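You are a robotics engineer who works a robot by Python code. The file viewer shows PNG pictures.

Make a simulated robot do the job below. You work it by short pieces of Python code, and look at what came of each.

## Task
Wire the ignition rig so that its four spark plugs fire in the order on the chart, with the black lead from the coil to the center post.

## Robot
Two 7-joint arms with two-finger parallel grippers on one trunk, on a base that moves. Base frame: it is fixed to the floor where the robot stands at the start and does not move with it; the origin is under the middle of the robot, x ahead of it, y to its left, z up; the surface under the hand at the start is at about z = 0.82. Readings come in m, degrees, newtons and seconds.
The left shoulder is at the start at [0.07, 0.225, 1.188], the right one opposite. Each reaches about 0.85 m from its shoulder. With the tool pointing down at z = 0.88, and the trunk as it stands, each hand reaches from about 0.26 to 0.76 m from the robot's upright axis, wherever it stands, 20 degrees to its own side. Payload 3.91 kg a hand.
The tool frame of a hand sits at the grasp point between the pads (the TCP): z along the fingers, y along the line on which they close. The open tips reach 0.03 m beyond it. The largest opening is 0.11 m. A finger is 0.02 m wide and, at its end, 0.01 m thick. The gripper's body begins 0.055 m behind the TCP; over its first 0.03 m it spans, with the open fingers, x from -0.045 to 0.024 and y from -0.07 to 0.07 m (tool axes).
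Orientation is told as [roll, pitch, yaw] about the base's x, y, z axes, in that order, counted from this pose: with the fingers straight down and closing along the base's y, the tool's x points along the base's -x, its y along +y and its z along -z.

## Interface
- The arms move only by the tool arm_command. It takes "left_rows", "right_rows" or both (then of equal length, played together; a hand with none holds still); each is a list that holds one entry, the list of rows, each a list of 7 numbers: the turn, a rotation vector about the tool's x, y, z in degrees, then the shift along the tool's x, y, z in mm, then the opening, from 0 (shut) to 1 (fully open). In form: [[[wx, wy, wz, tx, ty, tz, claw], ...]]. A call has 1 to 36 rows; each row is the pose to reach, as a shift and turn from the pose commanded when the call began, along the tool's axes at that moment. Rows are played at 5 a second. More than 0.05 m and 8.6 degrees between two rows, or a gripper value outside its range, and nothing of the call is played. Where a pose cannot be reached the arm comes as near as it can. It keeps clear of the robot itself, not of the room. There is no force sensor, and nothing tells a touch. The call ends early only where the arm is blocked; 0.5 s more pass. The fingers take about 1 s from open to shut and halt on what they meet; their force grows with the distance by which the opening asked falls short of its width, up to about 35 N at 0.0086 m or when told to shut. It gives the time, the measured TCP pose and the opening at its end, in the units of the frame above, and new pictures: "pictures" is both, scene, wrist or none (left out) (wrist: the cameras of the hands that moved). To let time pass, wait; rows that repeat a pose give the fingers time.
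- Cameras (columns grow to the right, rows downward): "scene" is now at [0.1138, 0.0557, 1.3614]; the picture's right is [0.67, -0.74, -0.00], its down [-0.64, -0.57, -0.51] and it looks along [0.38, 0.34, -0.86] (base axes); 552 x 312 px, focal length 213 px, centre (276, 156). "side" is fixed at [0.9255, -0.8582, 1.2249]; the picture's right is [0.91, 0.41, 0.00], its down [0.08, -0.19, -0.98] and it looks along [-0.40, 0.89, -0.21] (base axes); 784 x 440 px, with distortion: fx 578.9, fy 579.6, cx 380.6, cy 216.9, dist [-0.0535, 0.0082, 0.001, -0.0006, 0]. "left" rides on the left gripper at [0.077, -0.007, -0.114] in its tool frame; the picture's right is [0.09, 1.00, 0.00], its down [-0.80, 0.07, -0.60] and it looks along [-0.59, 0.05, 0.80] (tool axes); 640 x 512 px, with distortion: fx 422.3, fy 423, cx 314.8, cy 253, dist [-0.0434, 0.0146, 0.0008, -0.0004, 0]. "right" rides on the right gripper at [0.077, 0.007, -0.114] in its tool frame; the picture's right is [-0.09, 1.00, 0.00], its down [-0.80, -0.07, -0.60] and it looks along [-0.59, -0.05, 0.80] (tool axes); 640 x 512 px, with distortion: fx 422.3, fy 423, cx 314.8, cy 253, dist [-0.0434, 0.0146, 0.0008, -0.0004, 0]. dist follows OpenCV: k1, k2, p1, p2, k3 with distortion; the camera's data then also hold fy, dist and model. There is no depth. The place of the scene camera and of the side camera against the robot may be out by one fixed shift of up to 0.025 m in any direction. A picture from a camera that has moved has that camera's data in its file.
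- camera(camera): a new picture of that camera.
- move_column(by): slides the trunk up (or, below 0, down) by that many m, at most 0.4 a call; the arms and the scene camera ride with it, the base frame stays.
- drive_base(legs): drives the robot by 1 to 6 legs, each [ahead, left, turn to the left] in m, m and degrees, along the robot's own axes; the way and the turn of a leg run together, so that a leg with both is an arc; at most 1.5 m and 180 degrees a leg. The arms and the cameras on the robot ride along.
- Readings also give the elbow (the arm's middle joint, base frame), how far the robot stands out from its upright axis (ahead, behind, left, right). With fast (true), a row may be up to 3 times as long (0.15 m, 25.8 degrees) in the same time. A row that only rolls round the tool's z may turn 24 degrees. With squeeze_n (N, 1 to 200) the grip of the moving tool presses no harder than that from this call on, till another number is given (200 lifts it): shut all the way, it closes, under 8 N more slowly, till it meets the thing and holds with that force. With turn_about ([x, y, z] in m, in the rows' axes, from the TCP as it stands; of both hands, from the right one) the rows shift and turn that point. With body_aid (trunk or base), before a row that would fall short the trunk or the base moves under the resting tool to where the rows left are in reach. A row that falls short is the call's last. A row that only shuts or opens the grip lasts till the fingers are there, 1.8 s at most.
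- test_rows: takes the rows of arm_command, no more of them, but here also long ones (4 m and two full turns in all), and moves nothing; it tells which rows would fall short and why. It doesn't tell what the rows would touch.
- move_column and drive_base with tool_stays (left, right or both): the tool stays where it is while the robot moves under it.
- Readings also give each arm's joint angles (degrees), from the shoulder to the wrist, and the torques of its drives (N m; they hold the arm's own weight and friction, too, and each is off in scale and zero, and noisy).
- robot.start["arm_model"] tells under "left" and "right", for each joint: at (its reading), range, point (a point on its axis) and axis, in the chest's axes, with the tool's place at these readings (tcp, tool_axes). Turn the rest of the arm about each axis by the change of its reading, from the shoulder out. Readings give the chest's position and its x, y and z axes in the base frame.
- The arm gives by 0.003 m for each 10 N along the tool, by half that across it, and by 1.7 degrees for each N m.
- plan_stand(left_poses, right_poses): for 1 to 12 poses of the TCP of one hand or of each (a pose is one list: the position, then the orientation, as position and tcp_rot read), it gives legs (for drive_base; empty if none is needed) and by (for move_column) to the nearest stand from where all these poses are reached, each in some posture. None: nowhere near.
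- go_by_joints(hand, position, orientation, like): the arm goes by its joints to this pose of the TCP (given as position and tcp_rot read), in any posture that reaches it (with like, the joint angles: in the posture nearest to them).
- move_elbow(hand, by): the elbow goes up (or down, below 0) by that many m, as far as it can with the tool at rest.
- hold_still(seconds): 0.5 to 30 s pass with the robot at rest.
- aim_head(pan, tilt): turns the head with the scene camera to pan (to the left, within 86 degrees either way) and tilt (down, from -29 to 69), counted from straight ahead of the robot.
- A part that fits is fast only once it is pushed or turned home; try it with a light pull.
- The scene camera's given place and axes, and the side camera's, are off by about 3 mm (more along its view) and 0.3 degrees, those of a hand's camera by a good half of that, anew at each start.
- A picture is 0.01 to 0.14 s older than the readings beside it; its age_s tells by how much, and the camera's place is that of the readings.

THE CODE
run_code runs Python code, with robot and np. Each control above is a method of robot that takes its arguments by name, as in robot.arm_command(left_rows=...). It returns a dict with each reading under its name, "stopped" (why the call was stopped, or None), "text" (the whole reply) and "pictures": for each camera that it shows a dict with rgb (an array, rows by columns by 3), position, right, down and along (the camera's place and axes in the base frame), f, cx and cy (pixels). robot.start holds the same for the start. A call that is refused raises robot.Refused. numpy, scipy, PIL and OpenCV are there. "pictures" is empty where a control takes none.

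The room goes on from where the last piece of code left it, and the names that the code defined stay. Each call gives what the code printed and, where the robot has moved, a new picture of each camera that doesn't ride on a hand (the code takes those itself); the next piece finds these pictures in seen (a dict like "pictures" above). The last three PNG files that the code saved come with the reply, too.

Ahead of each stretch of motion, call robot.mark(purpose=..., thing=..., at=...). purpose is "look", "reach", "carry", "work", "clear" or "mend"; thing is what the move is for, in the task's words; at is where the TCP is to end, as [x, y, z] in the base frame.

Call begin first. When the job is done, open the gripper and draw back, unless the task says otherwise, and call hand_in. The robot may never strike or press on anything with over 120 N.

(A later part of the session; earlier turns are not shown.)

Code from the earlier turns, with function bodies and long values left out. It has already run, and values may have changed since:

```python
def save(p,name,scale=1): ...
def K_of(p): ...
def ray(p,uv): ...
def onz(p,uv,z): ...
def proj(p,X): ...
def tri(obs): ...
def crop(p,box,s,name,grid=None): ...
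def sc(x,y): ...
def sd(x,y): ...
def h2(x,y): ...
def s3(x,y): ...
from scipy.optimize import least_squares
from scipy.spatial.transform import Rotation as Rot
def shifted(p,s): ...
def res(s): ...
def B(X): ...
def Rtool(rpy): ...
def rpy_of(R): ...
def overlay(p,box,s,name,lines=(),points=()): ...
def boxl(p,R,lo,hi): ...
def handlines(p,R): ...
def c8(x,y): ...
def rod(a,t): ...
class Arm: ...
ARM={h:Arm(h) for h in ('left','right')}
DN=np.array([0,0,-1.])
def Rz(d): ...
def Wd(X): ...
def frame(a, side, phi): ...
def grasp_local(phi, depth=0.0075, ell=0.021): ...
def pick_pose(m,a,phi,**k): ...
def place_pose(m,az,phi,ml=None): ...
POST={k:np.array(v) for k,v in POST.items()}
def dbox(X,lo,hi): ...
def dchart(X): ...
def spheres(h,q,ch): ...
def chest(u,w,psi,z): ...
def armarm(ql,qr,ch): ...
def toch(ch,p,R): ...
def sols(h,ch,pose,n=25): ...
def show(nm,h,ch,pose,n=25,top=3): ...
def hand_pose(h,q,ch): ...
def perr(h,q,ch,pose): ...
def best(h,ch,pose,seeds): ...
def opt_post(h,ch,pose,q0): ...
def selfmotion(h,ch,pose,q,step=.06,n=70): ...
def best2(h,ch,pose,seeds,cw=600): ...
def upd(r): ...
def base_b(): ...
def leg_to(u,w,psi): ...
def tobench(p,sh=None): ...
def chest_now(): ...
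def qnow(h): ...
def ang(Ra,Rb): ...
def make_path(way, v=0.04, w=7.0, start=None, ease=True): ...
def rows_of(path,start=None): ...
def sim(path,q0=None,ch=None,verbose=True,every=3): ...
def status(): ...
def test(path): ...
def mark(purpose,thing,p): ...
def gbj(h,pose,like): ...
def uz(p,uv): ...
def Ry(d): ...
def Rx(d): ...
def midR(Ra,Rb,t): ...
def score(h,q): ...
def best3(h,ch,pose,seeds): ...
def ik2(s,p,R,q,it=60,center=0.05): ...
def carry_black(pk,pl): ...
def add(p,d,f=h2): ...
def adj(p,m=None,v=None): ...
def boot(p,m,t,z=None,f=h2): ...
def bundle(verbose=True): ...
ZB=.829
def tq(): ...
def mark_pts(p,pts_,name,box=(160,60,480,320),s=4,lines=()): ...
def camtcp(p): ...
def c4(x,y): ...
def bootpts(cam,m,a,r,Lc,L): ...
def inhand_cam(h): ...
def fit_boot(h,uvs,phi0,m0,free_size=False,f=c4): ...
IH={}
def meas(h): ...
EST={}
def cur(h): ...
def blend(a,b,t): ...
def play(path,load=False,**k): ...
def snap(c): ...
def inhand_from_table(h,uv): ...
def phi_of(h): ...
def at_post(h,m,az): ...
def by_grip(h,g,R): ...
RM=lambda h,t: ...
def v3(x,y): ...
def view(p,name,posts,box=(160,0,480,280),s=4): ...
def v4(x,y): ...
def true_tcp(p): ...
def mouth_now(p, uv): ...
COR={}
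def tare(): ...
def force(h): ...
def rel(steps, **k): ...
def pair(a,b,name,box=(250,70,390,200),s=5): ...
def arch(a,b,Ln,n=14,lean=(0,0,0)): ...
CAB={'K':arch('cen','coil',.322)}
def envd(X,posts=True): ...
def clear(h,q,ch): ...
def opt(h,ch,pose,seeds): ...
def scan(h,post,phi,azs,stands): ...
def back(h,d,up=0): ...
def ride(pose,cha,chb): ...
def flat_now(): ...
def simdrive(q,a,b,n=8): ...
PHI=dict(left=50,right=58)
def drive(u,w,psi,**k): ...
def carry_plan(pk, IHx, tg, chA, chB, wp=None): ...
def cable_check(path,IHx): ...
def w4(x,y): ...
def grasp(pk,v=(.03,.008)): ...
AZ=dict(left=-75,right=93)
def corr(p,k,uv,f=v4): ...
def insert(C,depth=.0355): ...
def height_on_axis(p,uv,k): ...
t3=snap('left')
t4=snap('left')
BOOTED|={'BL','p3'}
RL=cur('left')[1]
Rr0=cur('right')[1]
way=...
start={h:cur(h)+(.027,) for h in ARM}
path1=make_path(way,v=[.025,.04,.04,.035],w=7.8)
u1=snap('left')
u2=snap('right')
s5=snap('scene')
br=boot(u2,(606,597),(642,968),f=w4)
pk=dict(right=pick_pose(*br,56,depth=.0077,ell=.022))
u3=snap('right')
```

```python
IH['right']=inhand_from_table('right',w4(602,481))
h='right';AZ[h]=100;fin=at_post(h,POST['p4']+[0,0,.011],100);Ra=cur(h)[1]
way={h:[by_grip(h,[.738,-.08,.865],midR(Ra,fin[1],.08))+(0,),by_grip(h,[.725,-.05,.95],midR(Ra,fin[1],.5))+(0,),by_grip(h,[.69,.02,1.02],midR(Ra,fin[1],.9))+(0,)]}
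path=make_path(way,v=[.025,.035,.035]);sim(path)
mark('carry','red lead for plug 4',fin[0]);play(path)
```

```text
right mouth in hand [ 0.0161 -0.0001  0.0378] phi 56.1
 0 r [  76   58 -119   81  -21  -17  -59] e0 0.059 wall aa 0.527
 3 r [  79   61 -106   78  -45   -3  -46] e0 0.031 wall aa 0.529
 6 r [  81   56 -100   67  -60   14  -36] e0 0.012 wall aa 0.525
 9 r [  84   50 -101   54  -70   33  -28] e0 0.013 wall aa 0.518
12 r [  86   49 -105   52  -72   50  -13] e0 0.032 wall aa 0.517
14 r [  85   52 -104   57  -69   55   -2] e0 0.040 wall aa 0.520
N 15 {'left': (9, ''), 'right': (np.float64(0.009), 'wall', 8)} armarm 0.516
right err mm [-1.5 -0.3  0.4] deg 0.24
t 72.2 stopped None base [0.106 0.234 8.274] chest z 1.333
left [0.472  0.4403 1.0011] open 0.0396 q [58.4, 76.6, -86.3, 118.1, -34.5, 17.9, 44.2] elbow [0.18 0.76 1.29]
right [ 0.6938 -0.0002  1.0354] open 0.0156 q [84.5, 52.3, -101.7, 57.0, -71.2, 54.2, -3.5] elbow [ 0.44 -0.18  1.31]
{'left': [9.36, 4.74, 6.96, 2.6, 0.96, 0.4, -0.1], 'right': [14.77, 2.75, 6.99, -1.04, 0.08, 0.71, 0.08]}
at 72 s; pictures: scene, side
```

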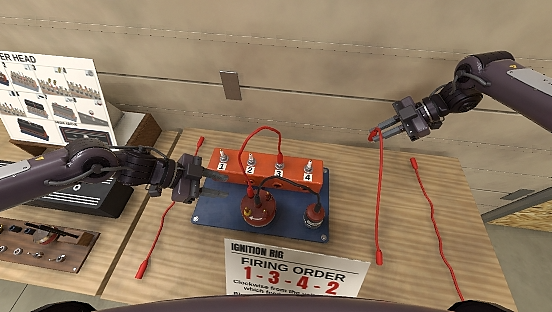

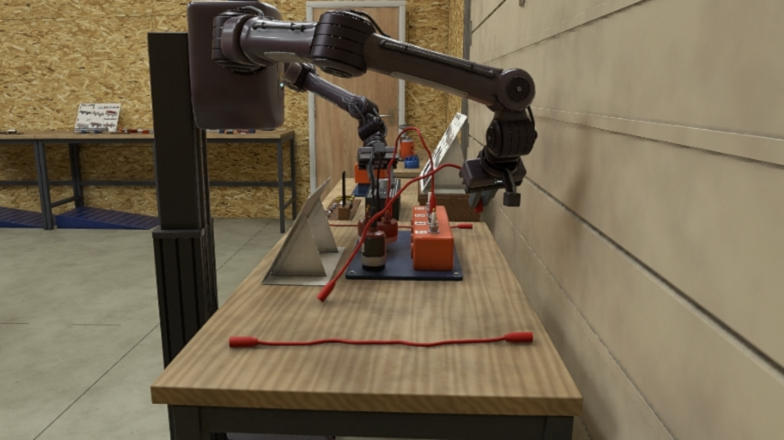

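```python
def safe(path,lim=.012,**k):
    ch=chest_now();q={h:qnow(h) for h in ARM};m=9
    for i in range(len(next(iter(path.values())))):
        for h,x in path.items():
            q[h],e=ARM[h].ik(*toch(ch,x[i][0],x[i][1]),q[h],it=14,center=.03);c=clear(h,q[h],ch)
            if c[0]<m: m=c[0];w_=(h,i,c[1])
    print('least clearance',round(m,3),w_);assert m>lim,'too close'
    return play(path,**k)
way={h:[at_post(h,POST['p4']+[.012,-.05,.03],100)+(0,),fin+(0,)]}
path=make_path(way,v=[.035,.016]);safe(path)
v1=snap('left');v2=snap('right')
view(v2,'a.png',['p1','p2','p3','p4']);s6=snap('scene');crop(s6,(180,100,440,310),5,'b.png')
```

```text
least clearance 0.055 ('right', 0, 'wall')
right err mm [ 0.5  0.3 -0.6] deg 0.18
t 77.5 stopped None base [0.106 0.234 8.274] chest z 1.333
left [0.472  0.4403 1.0011] open 0.0396 q [58.4, 76.6, -86.3, 118.0, -34.6, 18.0, 44.3] elbow [0.18 0.76 1.29]
right [0.6118 0.172  1.01  ] open 0.0156 q [61.6, 57.2, -79.7, 91.5, -46.8, 33.4, 34.6] elbow [ 0.4  -0.2   1.25]
{'left': [9.2, 4.69, 6.98, 2.59, 0.97, 0.38, -0.12], 'right': [13.24, 4.39, 8.14, 1.98, 0.88, 0.72, 0.04]}
at 78 s; pictures: scene, side, a.png, b.png
```

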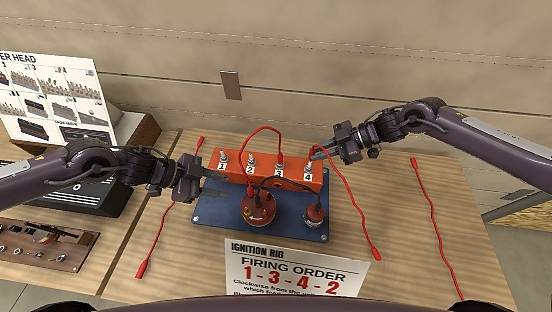

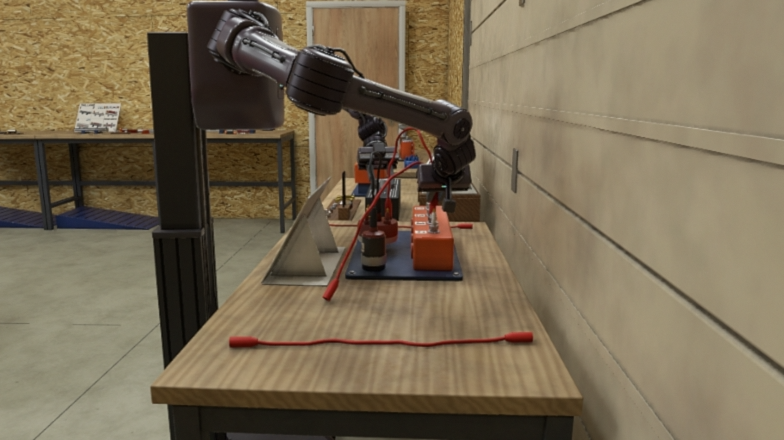

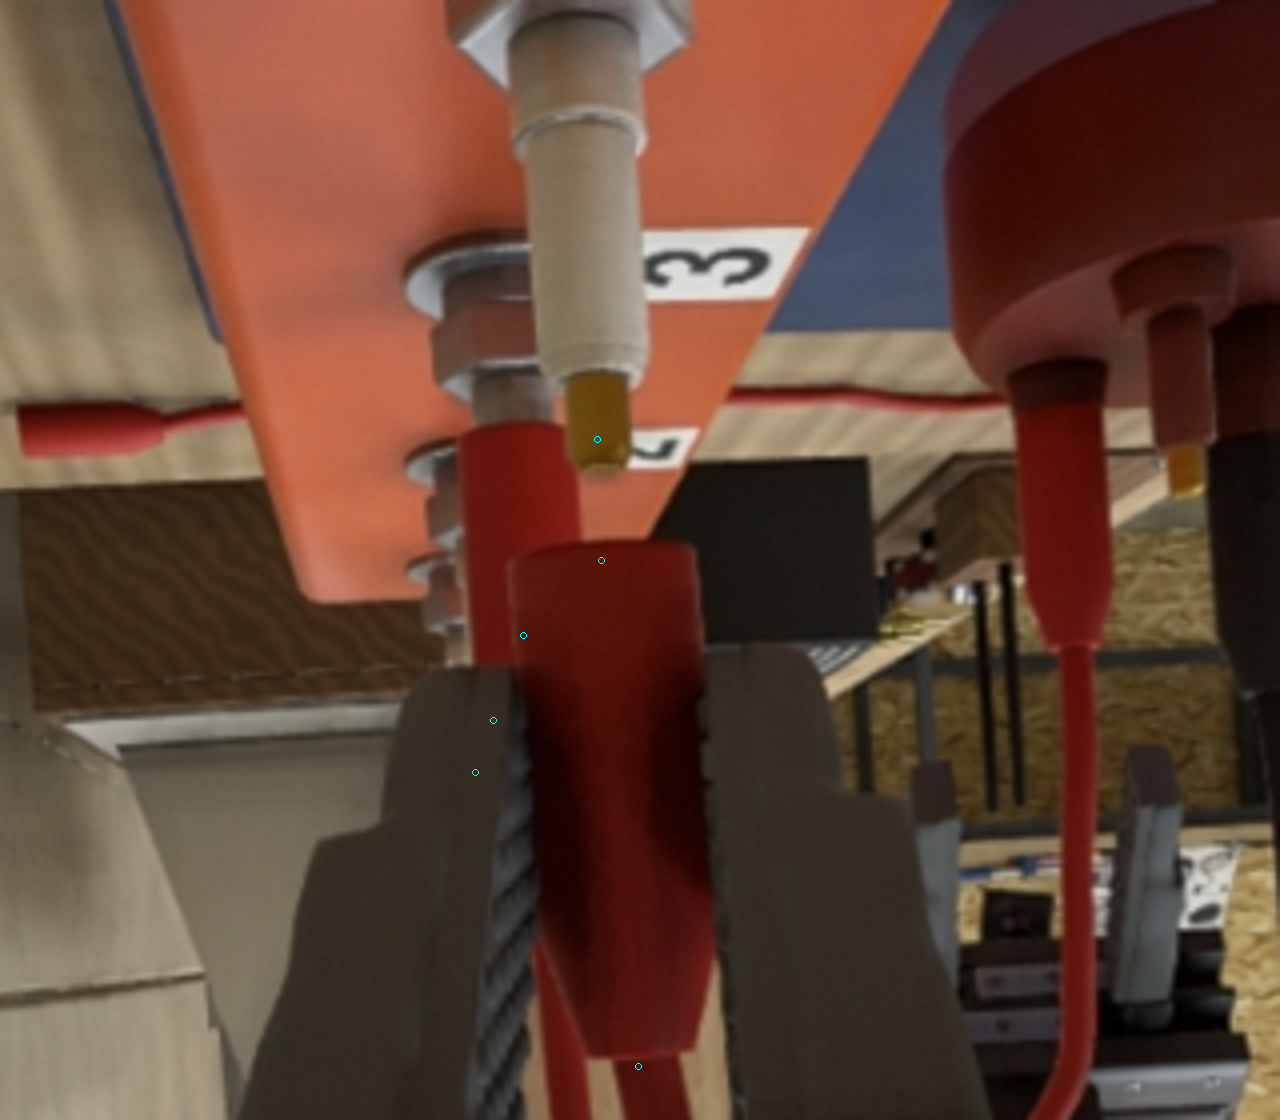

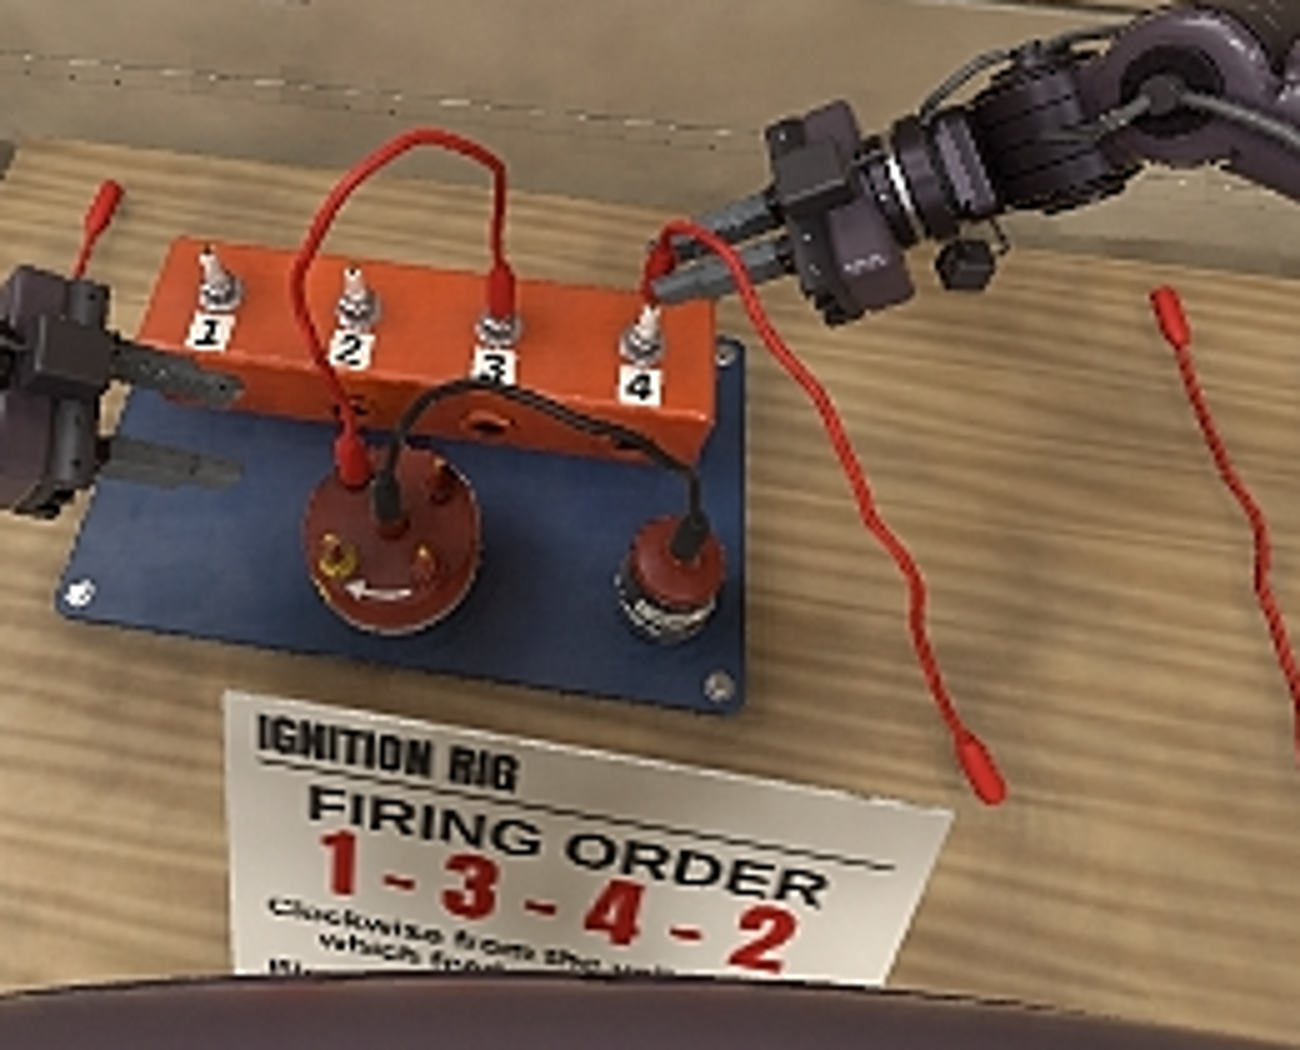

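```python
add(v2,dict(p4=(600,441),BR=(1186,483)),v4)
MOUNT,V,XB=bundle(False)
for k in POST: POST[k]=XB[k].copy()
corr(v2,'p4',(603,561))
c=COR['right']-.0007*np.array([np.cos(np.radians(100)),np.sin(np.radians(100)),0]);assert np.linalg.norm(c[:2])<.004
mark('work','red lead boot onto plug 4',cur('right')[0]-[0,0,.04])
insert(dict(right=c),.0365)
v3_=snap('right');crop(v3_,(230,40,400,220),5,'a.png',20)
```

```text
right post-mouth mm [ -0.5  -0.6 -10.9] axis [-0.0005  0.0017 -1.    ] ml shift [-0.   0.1 -0. ] view shift [ 0.2  0.2 -0.1]
right err mm [1.4 0.3 7.5] deg 1.14
t 80.4 stopped None base [0.106 0.234 8.274] chest z 1.333
left [0.472  0.4403 1.0011] open 0.0396 q [58.5, 76.3, -86.3, 117.7, -34.6, 18.0, 44.3] elbow [0.18 0.76 1.28]
right [0.6115 0.1708 0.9626] open 0.0156 q [58.4, 53.8, -81.5, 85.1, -44.4, 35.1, 29.9] elbow [ 0.41 -0.18  1.24]
{'left': [9.68, 4.46, 6.96, 2.4, 0.95, 0.39, -0.11], 'right': [7.28, 4.4, 2.3, -1.17, -0.06, -2.25, -0.07]}
right force by hand N [  3.9   2.9 -19.3]
at 80 s; pictures: scene, side, a.png
```

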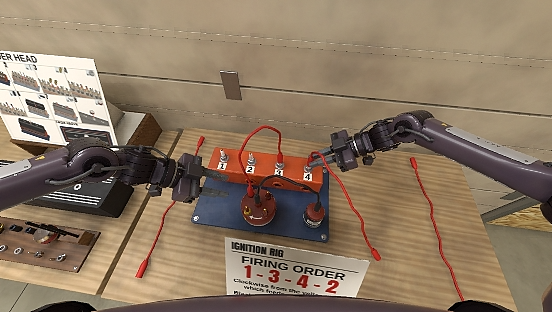

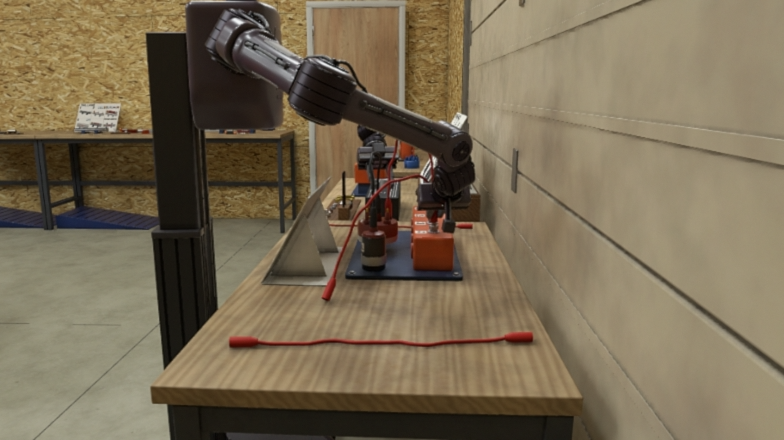

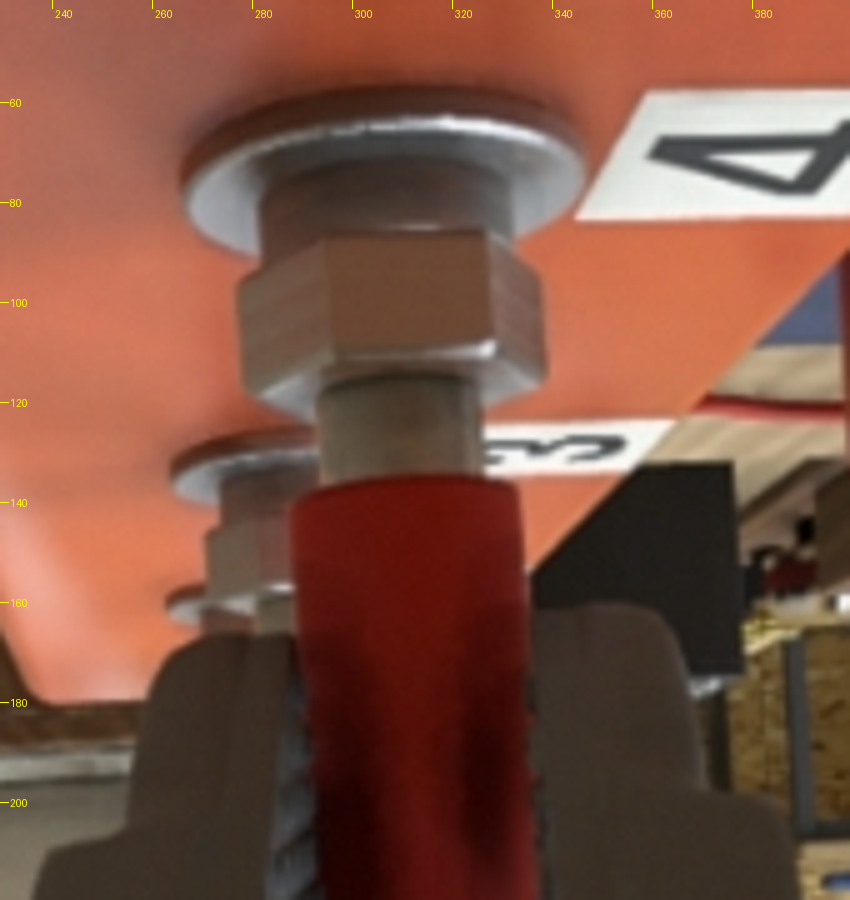

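```python
rel(dict(right=[([0,0,.005],0),([0,0,.0095],0)]),load=True);force('right')
v4_=snap('right');pair(v3_,v4_,'a.png')
s7=snap('scene');sd7=snap('side');crop(s7,(300,190,400,280),10,'b.png',10);crop(sd7,(300,220,400,310),10,'c.png',10)
```

```text
right err mm [ 1.3  0.6 -1.6] deg 0.39
t 81.0 stopped None base [0.106 0.234 8.274] chest z 1.333
left [0.472  0.4403 1.0011] open 0.0396 q [58.5, 76.5, -86.3, 117.9, -34.7, 18.0, 44.3] elbow [0.18 0.76 1.28]
right [0.6115 0.1708 0.9721] open 0.0156 q [58.4, 54.6, -81.2, 86.7, -44.6, 33.8, 30.7] elbow [ 0.41 -0.19  1.24]
{'left': [9.57, 5.43, 7.08, 2.79, 1.06, 0.29, -0.08], 'right': [13.75, 5.62, 8.5, 2.72, 0.66, 0.89, 0.07]}
right force by hand N [-1.3 -1.7  2. ]
at 81 s; pictures: scene, side, a.png, b.png, c.png
```

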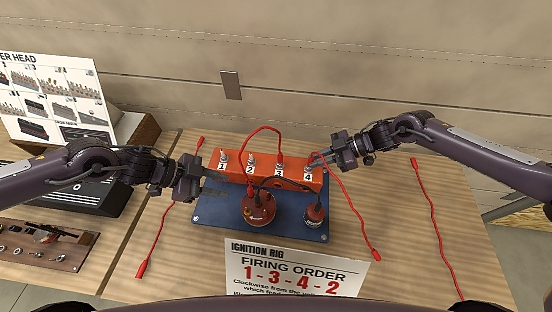

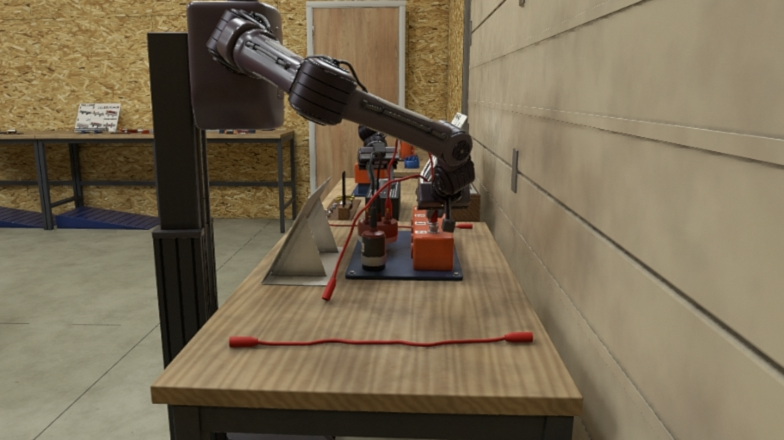

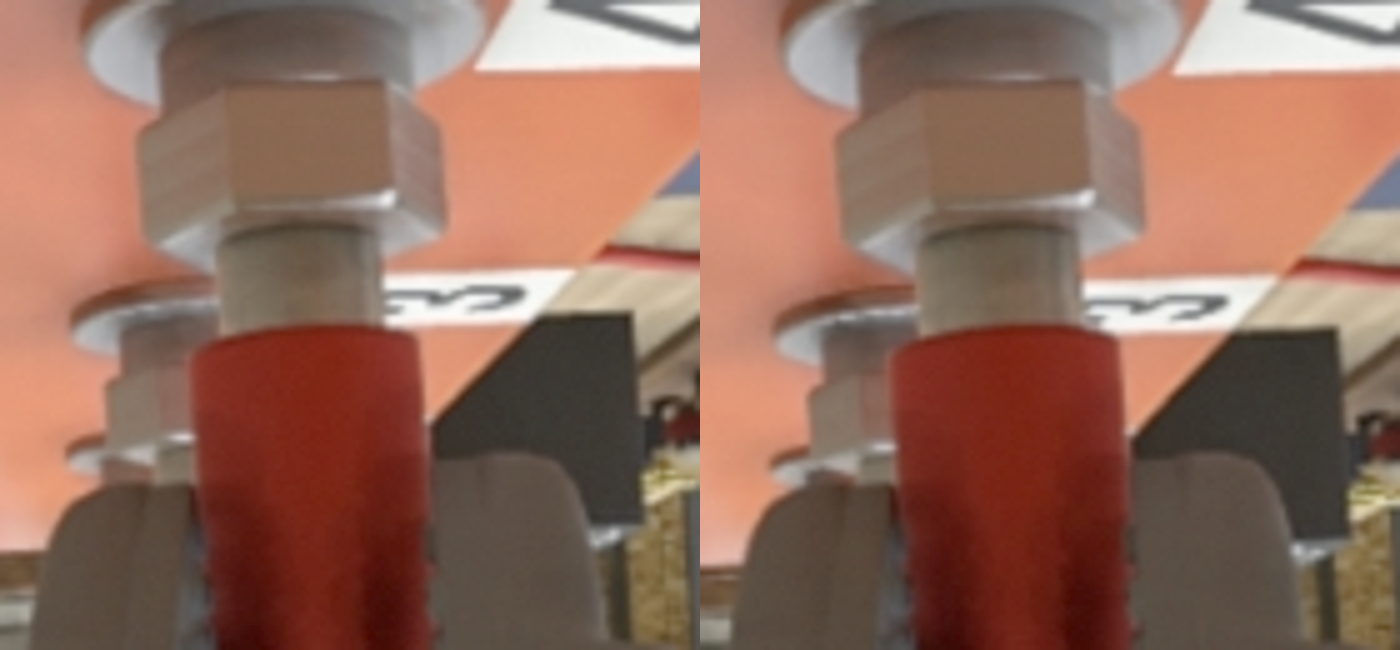

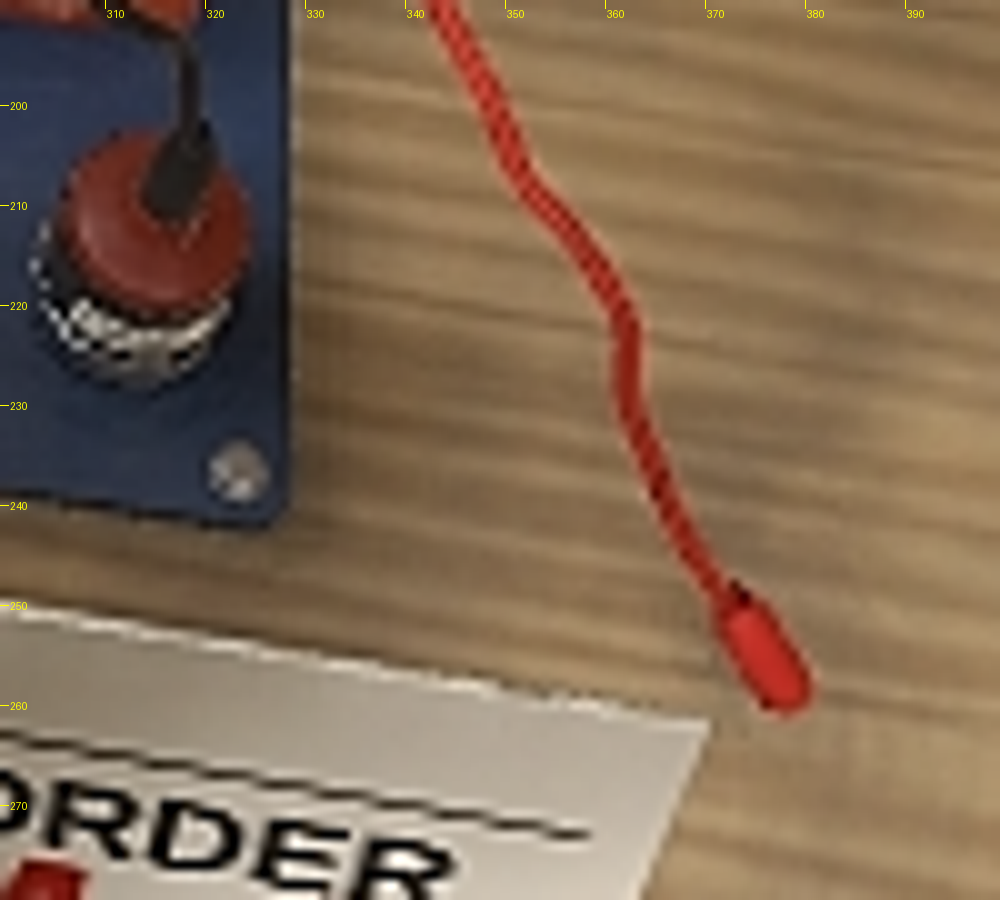

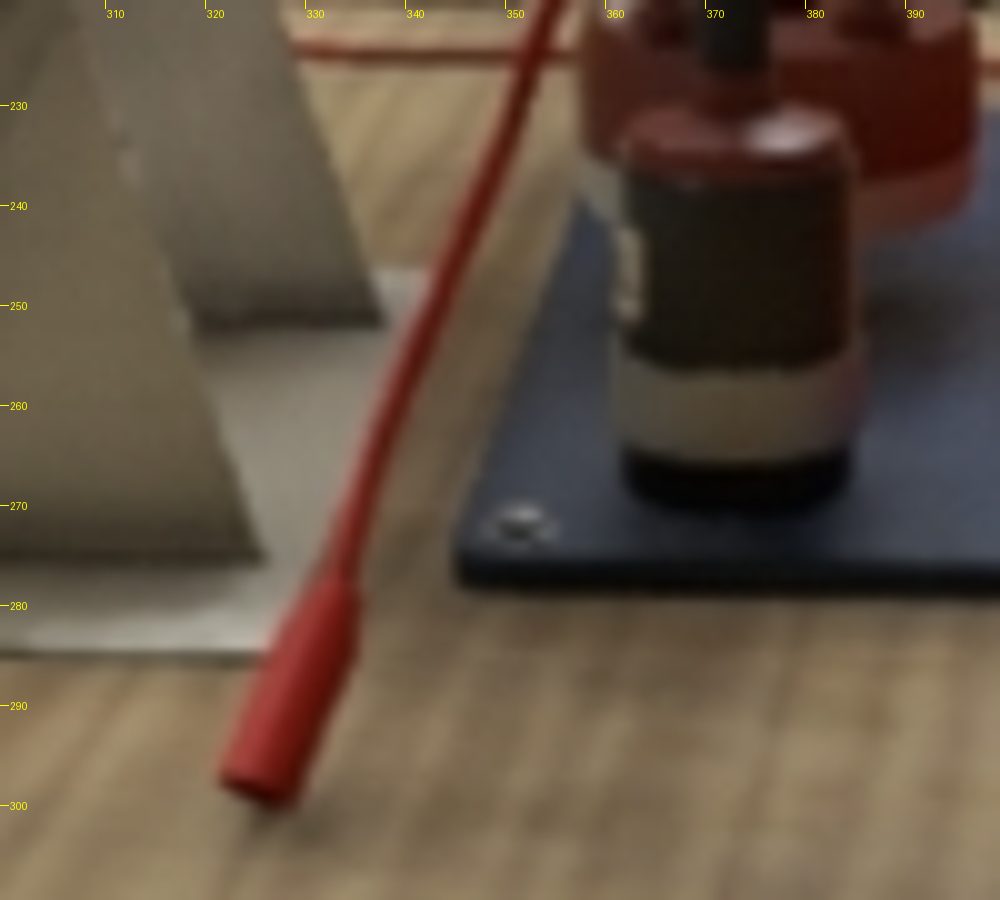

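```python
def refit(p,pairs,sig=.7):
    def mk(x):
        q=dict(p);Rm=Rot.from_rotvec(x[3:]).as_matrix();q['position']=p['position']+x[:3]
        for k in('right','down','along'): q[k]=Rm@p[k]
        return q
    f=lambda x:np.r_[(np.atleast_2d(proj(mk(x),[a for a,_ in pairs]))-np.array([b for _,b in pairs])).ravel()/sig,x[:3]/.008,x[3:]/.006]
    s=least_squares(f,np.zeros(6),x_scale=.003);print('refit',s.x,np.abs(s.fun[:-6]).max()*sig);return mk(s.x),s.x
pairs=[(XB[k],sd(*uv)) for k,uv in dict(p1=(1052,449),p4=(1068,547),coil=(767,577),cen=(787,510),BR=(836,547),BL=(839,529),FR=(737,544),FL=(742,528),boltFR=(659,860),boltBR=(1180,866)).items()]
pairs+=[(np.array(a),sd(*b)) for a,b in(([.2424,-.1593,ZB],(90,1097)),([.2568,-.2558,ZB],(48,1209)),([.7655,-.0818,ZB],(1503,1050)),([.75,-.1441,ZB],(1494,1112)))]
DD,_=refit(sd7,pairs)
def s5c(x,y): return (180+x/5-.5,100+y/5-.5)
pairs=[(XB['boltFR'],(300+23.8-.5,190+47.1-.5)),(XB['boltFL'] if 'boltFL' in XB else np.array([.4205,.5365,.831]),s5c(78,593)),(XB['boltBR'],s5c(725,357)),(XB['p1'],s5c(205,252)),(XB['FR'],s5c(424,553)),(XB['FL'],s5c(333,543)),(XB['BR'],s5c(440,466)),(np.array([.7645,-.2065,ZB]),s5c(1162,291))]
SS,sx=refit(s7,pairs)
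k10=lambda x,y:(300+x/10-.5,190+y/10-.5);j10=lambda x,y:(300+x/10-.5,220+y/10-.5)
Mm,e=tri([(SS,k10(785,688)),(DD,j10(257,790))]);Tt,e2=tri([(SS,k10(727,600)),(DD,j10(340,583))]);a=Mm-Tt;print(Mm,e,Tt,e2,np.linalg.norm(a),a/np.linalg.norm(a))
```

```text
refit [-0.      0.0052  0.0044 -0.0018 -0.0008 -0.0024] 0.7672633152453159
refit [ 0.0042 -0.0006  0.004   0.0002  0.0006 -0.0022] 0.6732362077525238
[ 0.3847 -0.0366  0.8262] [0.4, 0.4] [ 0.3986 -0.0087  0.8609] [0.1, 0.1] 0.0466540125330052 [-0.2988 -0.5976 -0.7441]
at 81 s; pictures: none, as the robot has not moved
```

```python
def resample(P_,n):
    P_=np.array(P_,float);s=np.r_[0,np.cumsum(np.linalg.norm(np.diff(P_,axis=0),axis=1))];t=np.linspace(0,s[-1],n);return np.stack([np.interp(t,s,P_[:,i]) for i in range(P_.shape[1])],1)
cs=resample([(372.2,249.5),(365,237.5),(362,227),(361.5,220.5),(351,206),(343,190),(333,171),(326,160),(320,153),(313,154)],120)
cd=[(333.5,277.8),(338,261),(346,243),(354,221),(368,203),(383,186),(400,179),(418,176)]
cC=[]
for uv in cd:
    es=[tri([(DD,uv),(SS,x)]) for x in cs];i=int(np.argmin([e[1][0] for e in es]));cC.append(es[i][0]);print(es[i])
CAB['C']=resample(cC+[POST['p4']+[0,0,.03]],30);BOOTED.add('p4')
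def tilt_pick(m,a,phi,depth=.009,ell=.022,spin=0):
    a=a/np.linalg.norm(a);side=DN-a*(DN@a);side/=np.linalg.norm(side);side=Rot.from_rotvec(a*np.radians(spin)).apply(side)
    R=frame(a,side,phi);ml,_=grasp_local(phi,depth,ell);return m-R@ml,R
aC=a/np.linalg.norm(a);pkC=tilt_pick(Mm,aC,56);h='right';Ra=cur(h)[1]
hovC=(pkC[0]-pkC[1][:,2]*.05,pkC[1])
way={h:[back(h,.04,0)+(.032,),(np.array([.59,.03,1.02]),midR(Ra,pkC[1],.3),.04),(np.array([.47,-.06,.98]),midR(Ra,pkC[1],.75),.044),hovC+(.044,)]}
path=make_path(way,v=[.025,.04,.04,.03],start={h:cur(h)+(.027,)});q1=sim(path,every=2);test(path);print(pkC)
```

```text
(array([ 0.3986, -0.0087,  0.8609]), [0.1, 0.1])
(array([0.4059, 0.0111, 0.8908]), [0.1, 0.1])
(array([0.4207, 0.0335, 0.9236]), [0.3, 0.3])
(array([0.4362, 0.0524, 0.9667]), [0.6, 0.6])
(array([0.4624, 0.0862, 0.9987]), [0.4, 0.4])
(array([0.4936, 0.1171, 1.0311]), [0.2, 0.2])
(array([0.5297, 0.14  , 1.0432]), [0.4, 0.4])
(array([0.5704, 0.168 , 1.0466]), [0.4, 0.4])
 0 r [ 60  55 -81  86 -46  35  31] e0 0.045 cableC aa 0.364
 2 r [ 62  64 -80  92 -50  34  33] e0 0.082 cableC aa 0.410
 4 r [ 64  78 -79 101 -54  29  37] e0 0.127 cableC aa 0.466
 6 r [ 60  92 -81 113 -52  21  42] e0 0.136 cableC aa 0.501
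 8 r [ 55 103 -85 125 -45   8  47] e0 0.124 cableC aa 0.508
10 r [ 49 105 -91 132 -38  -6  49] e0 0.096 chart aa 0.494
12 r [ 44 101 -95 134 -31 -18  52] e0 0.071 chart aa 0.477
N 13 {'left': (9, ''), 'right': (np.float64(0.045), 'cableC', 0)} armarm 0.364
every row is in reach
(array([ 0.3877, -0.0305,  0.8659]), array([[-0.4338, -0.8944,  0.1088],
       [-0.8676,  0.4472,  0.2176],
       [-0.2432, -0.    , -0.97  ]]))
at 81 s; pictures: scene, side
```

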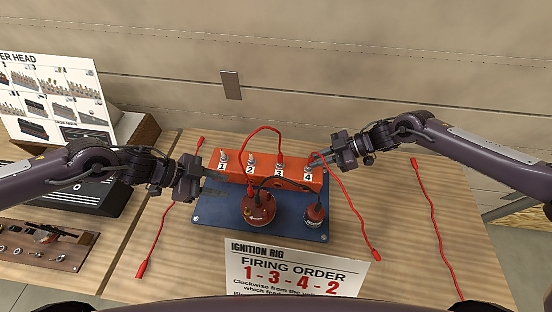

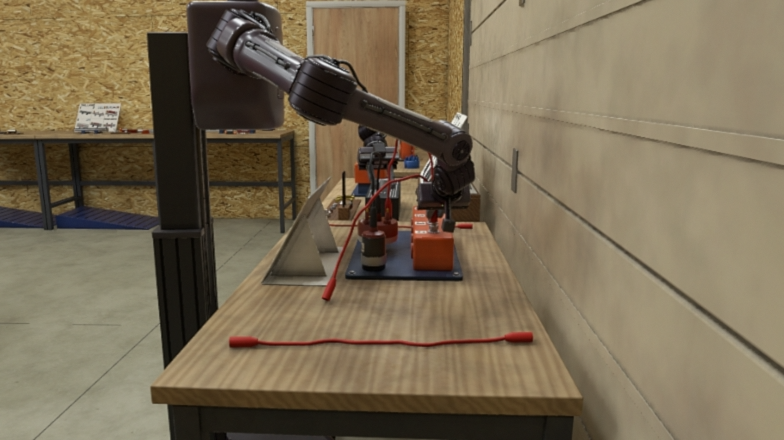

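```python
mark('clear','red lead for plug 4',back('right',.04)[0])
rel({'right':[([0,0,-.0012],.027)]},load=True)
mark('reach','free end of the red lead for plug 4',pkC[0])
safe(make_path(way,v=[.025,.04,.04,.03]))
w2=snap('right');sd8=snap('side');s8=snap('scene')
mark_pts(w2,[Mm,Tt],'a.png',(160,20,480,300),4);crop(sd8,(280,220,380,310),10,'b.png',10)
```

```text
right err mm [-0.5  0.6  0.6] deg 0.18
t 81.9 stopped None base [0.106 0.234 8.274] chest z 1.333
left [0.472  0.4403 1.0011] open 0.0396 q [58.4, 76.6, -86.3, 118.1, -34.6, 17.9, 44.3] elbow [0.18 0.76 1.29]
right [0.6115 0.1708 0.9709] open 0.0263 q [58.4, 54.7, -81.1, 87.0, -44.7, 33.4, 31.0] elbow [ 0.4  -0.19  1.24]
{'left': [9.2, 4.49, 6.95, 2.44, 0.89, 0.46, -0.11], 'right': [13.37, 4.6, 7.83, 2.11, 0.75, 0.75, -0.02]}
least clearance 0.045 ('right', 0, 'cableC')
right err mm [ 0.7  1.6 -2.5] deg 0.1
t 85.2 stopped None base [0.106 0.234 8.274] chest z 1.334
left [0.472  0.4403 1.0011] open 0.0396 q [58.5, 76.3, -86.3, 117.7, -34.6, 18.0, 44.3] elbow [0.18 0.76 1.29]
right [ 0.3825 -0.0408  0.9135] open 0.0434 q [47.2, 100.5, -99.1, 133.5, -31.3, -17.9, 51.1] elbow [ 0.23 -0.28  1.35]
{'left': [9.23, 5.2, 7.03, 2.67, 0.99, 0.39, -0.12], 'right': [2.81, 8.32, 4.12, 3.09, 0.26, 0.17, 0.01]}
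at 85 s; pictures: scene, side, a.png, b.png
```

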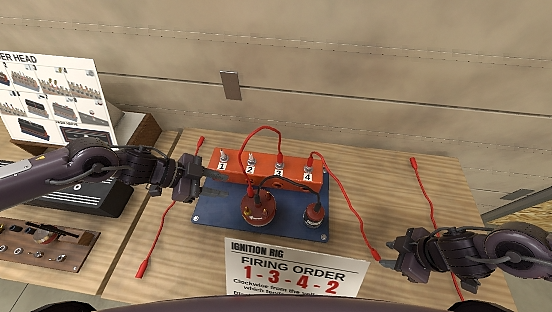

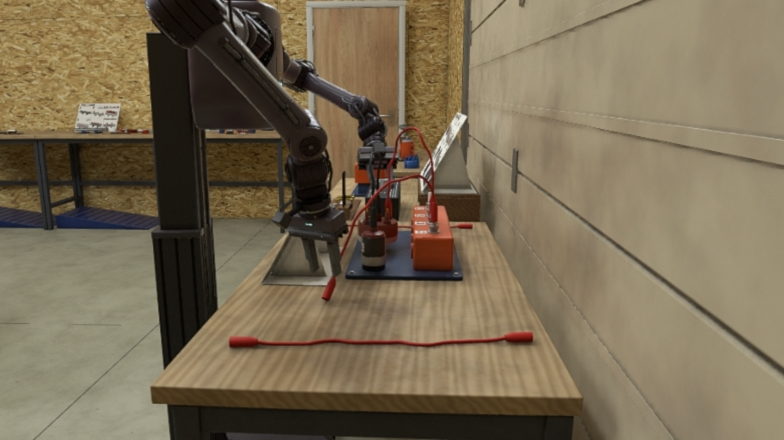

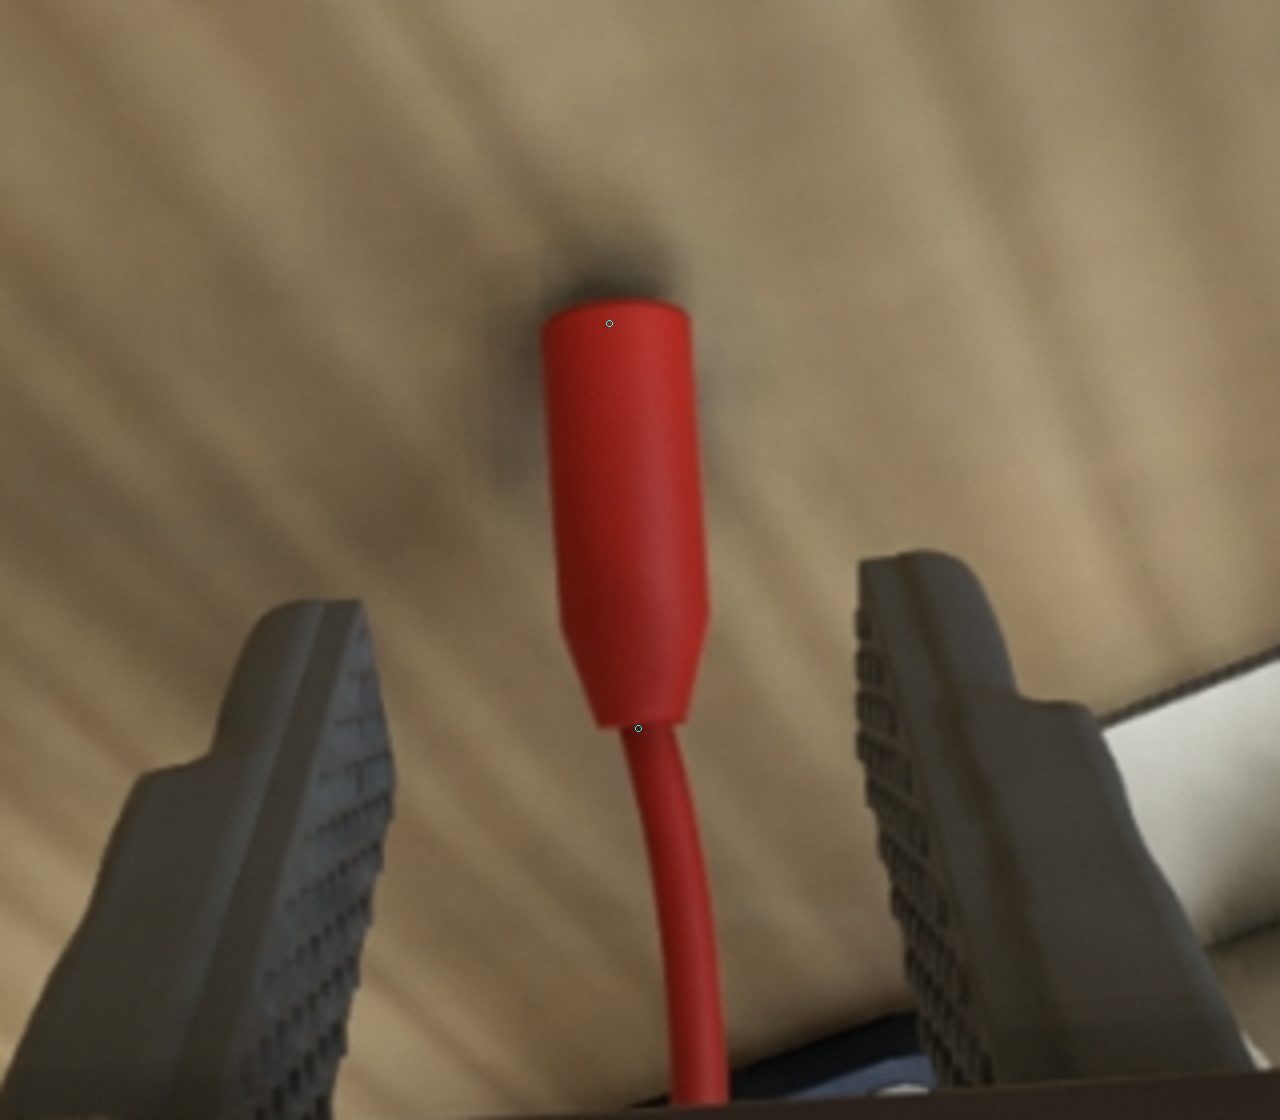

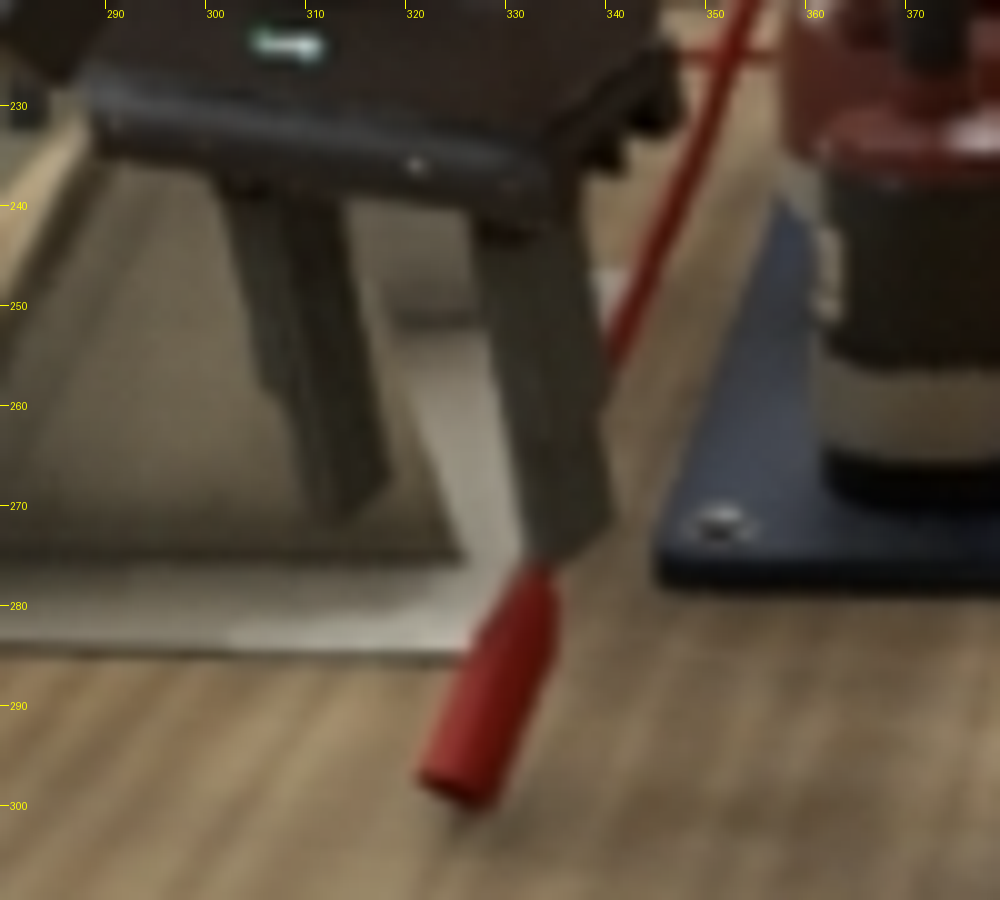

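```python
EST['right']=w2['tcp'];pw=adj(w2)
def near_on_ray(p,uv,X): o,v=ray(p,uv);return o+v*((X-o)@v)
M2=near_on_ray(pw,w4(617,324),Mm);T2=near_on_ray(pw,w4(642,722),Tt);aC=(M2-T2);print(M2,T2,np.linalg.norm(aC));aC/=np.linalg.norm(aC)
pkC=tilt_pick(M2,aC,56);p,R=pkC
path=make_path({'right':[(p-R[:,2]*.012,R,.04),(p,R,.04)]},v=[.025,.008]);path['right'].append((p,R,0))
safe(path);w3=snap('right');crop(w3,(160,20,480,300),4,'a.png',20)
pair(u3,w3,'b.png',(260,120,370,280),6)
```

```text
[ 0.3839 -0.0361  0.8262] [ 0.3979 -0.009   0.8604] 0.04584073961601945
least clearance 0.044 ('right', 2, 'cableC')
right err mm [-0.9  0.2 -0.2] deg 0.39
t 86.8 stopped None base [0.106 0.234 8.274] chest z 1.334
left [0.472  0.4403 1.0011] open 0.0396 q [58.4, 76.3, -86.3, 117.7, -34.6, 18.0, 44.3] elbow [0.18 0.76 1.29]
right [ 0.3867 -0.0301  0.8659] open 0.0156 q [43.7, 91.8, -102.2, 126.7, -23.9, -20.9, 49.6] elbow [ 0.26 -0.28  1.32]
{'left': [9.42, 4.51, 6.98, 2.59, 0.97, 0.38, -0.09], 'right': [2.99, 8.9, 3.4, 3.54, 0.31, 0.1, 0.04]}
at 87 s; pictures: scene, side, a.png, b.png
```

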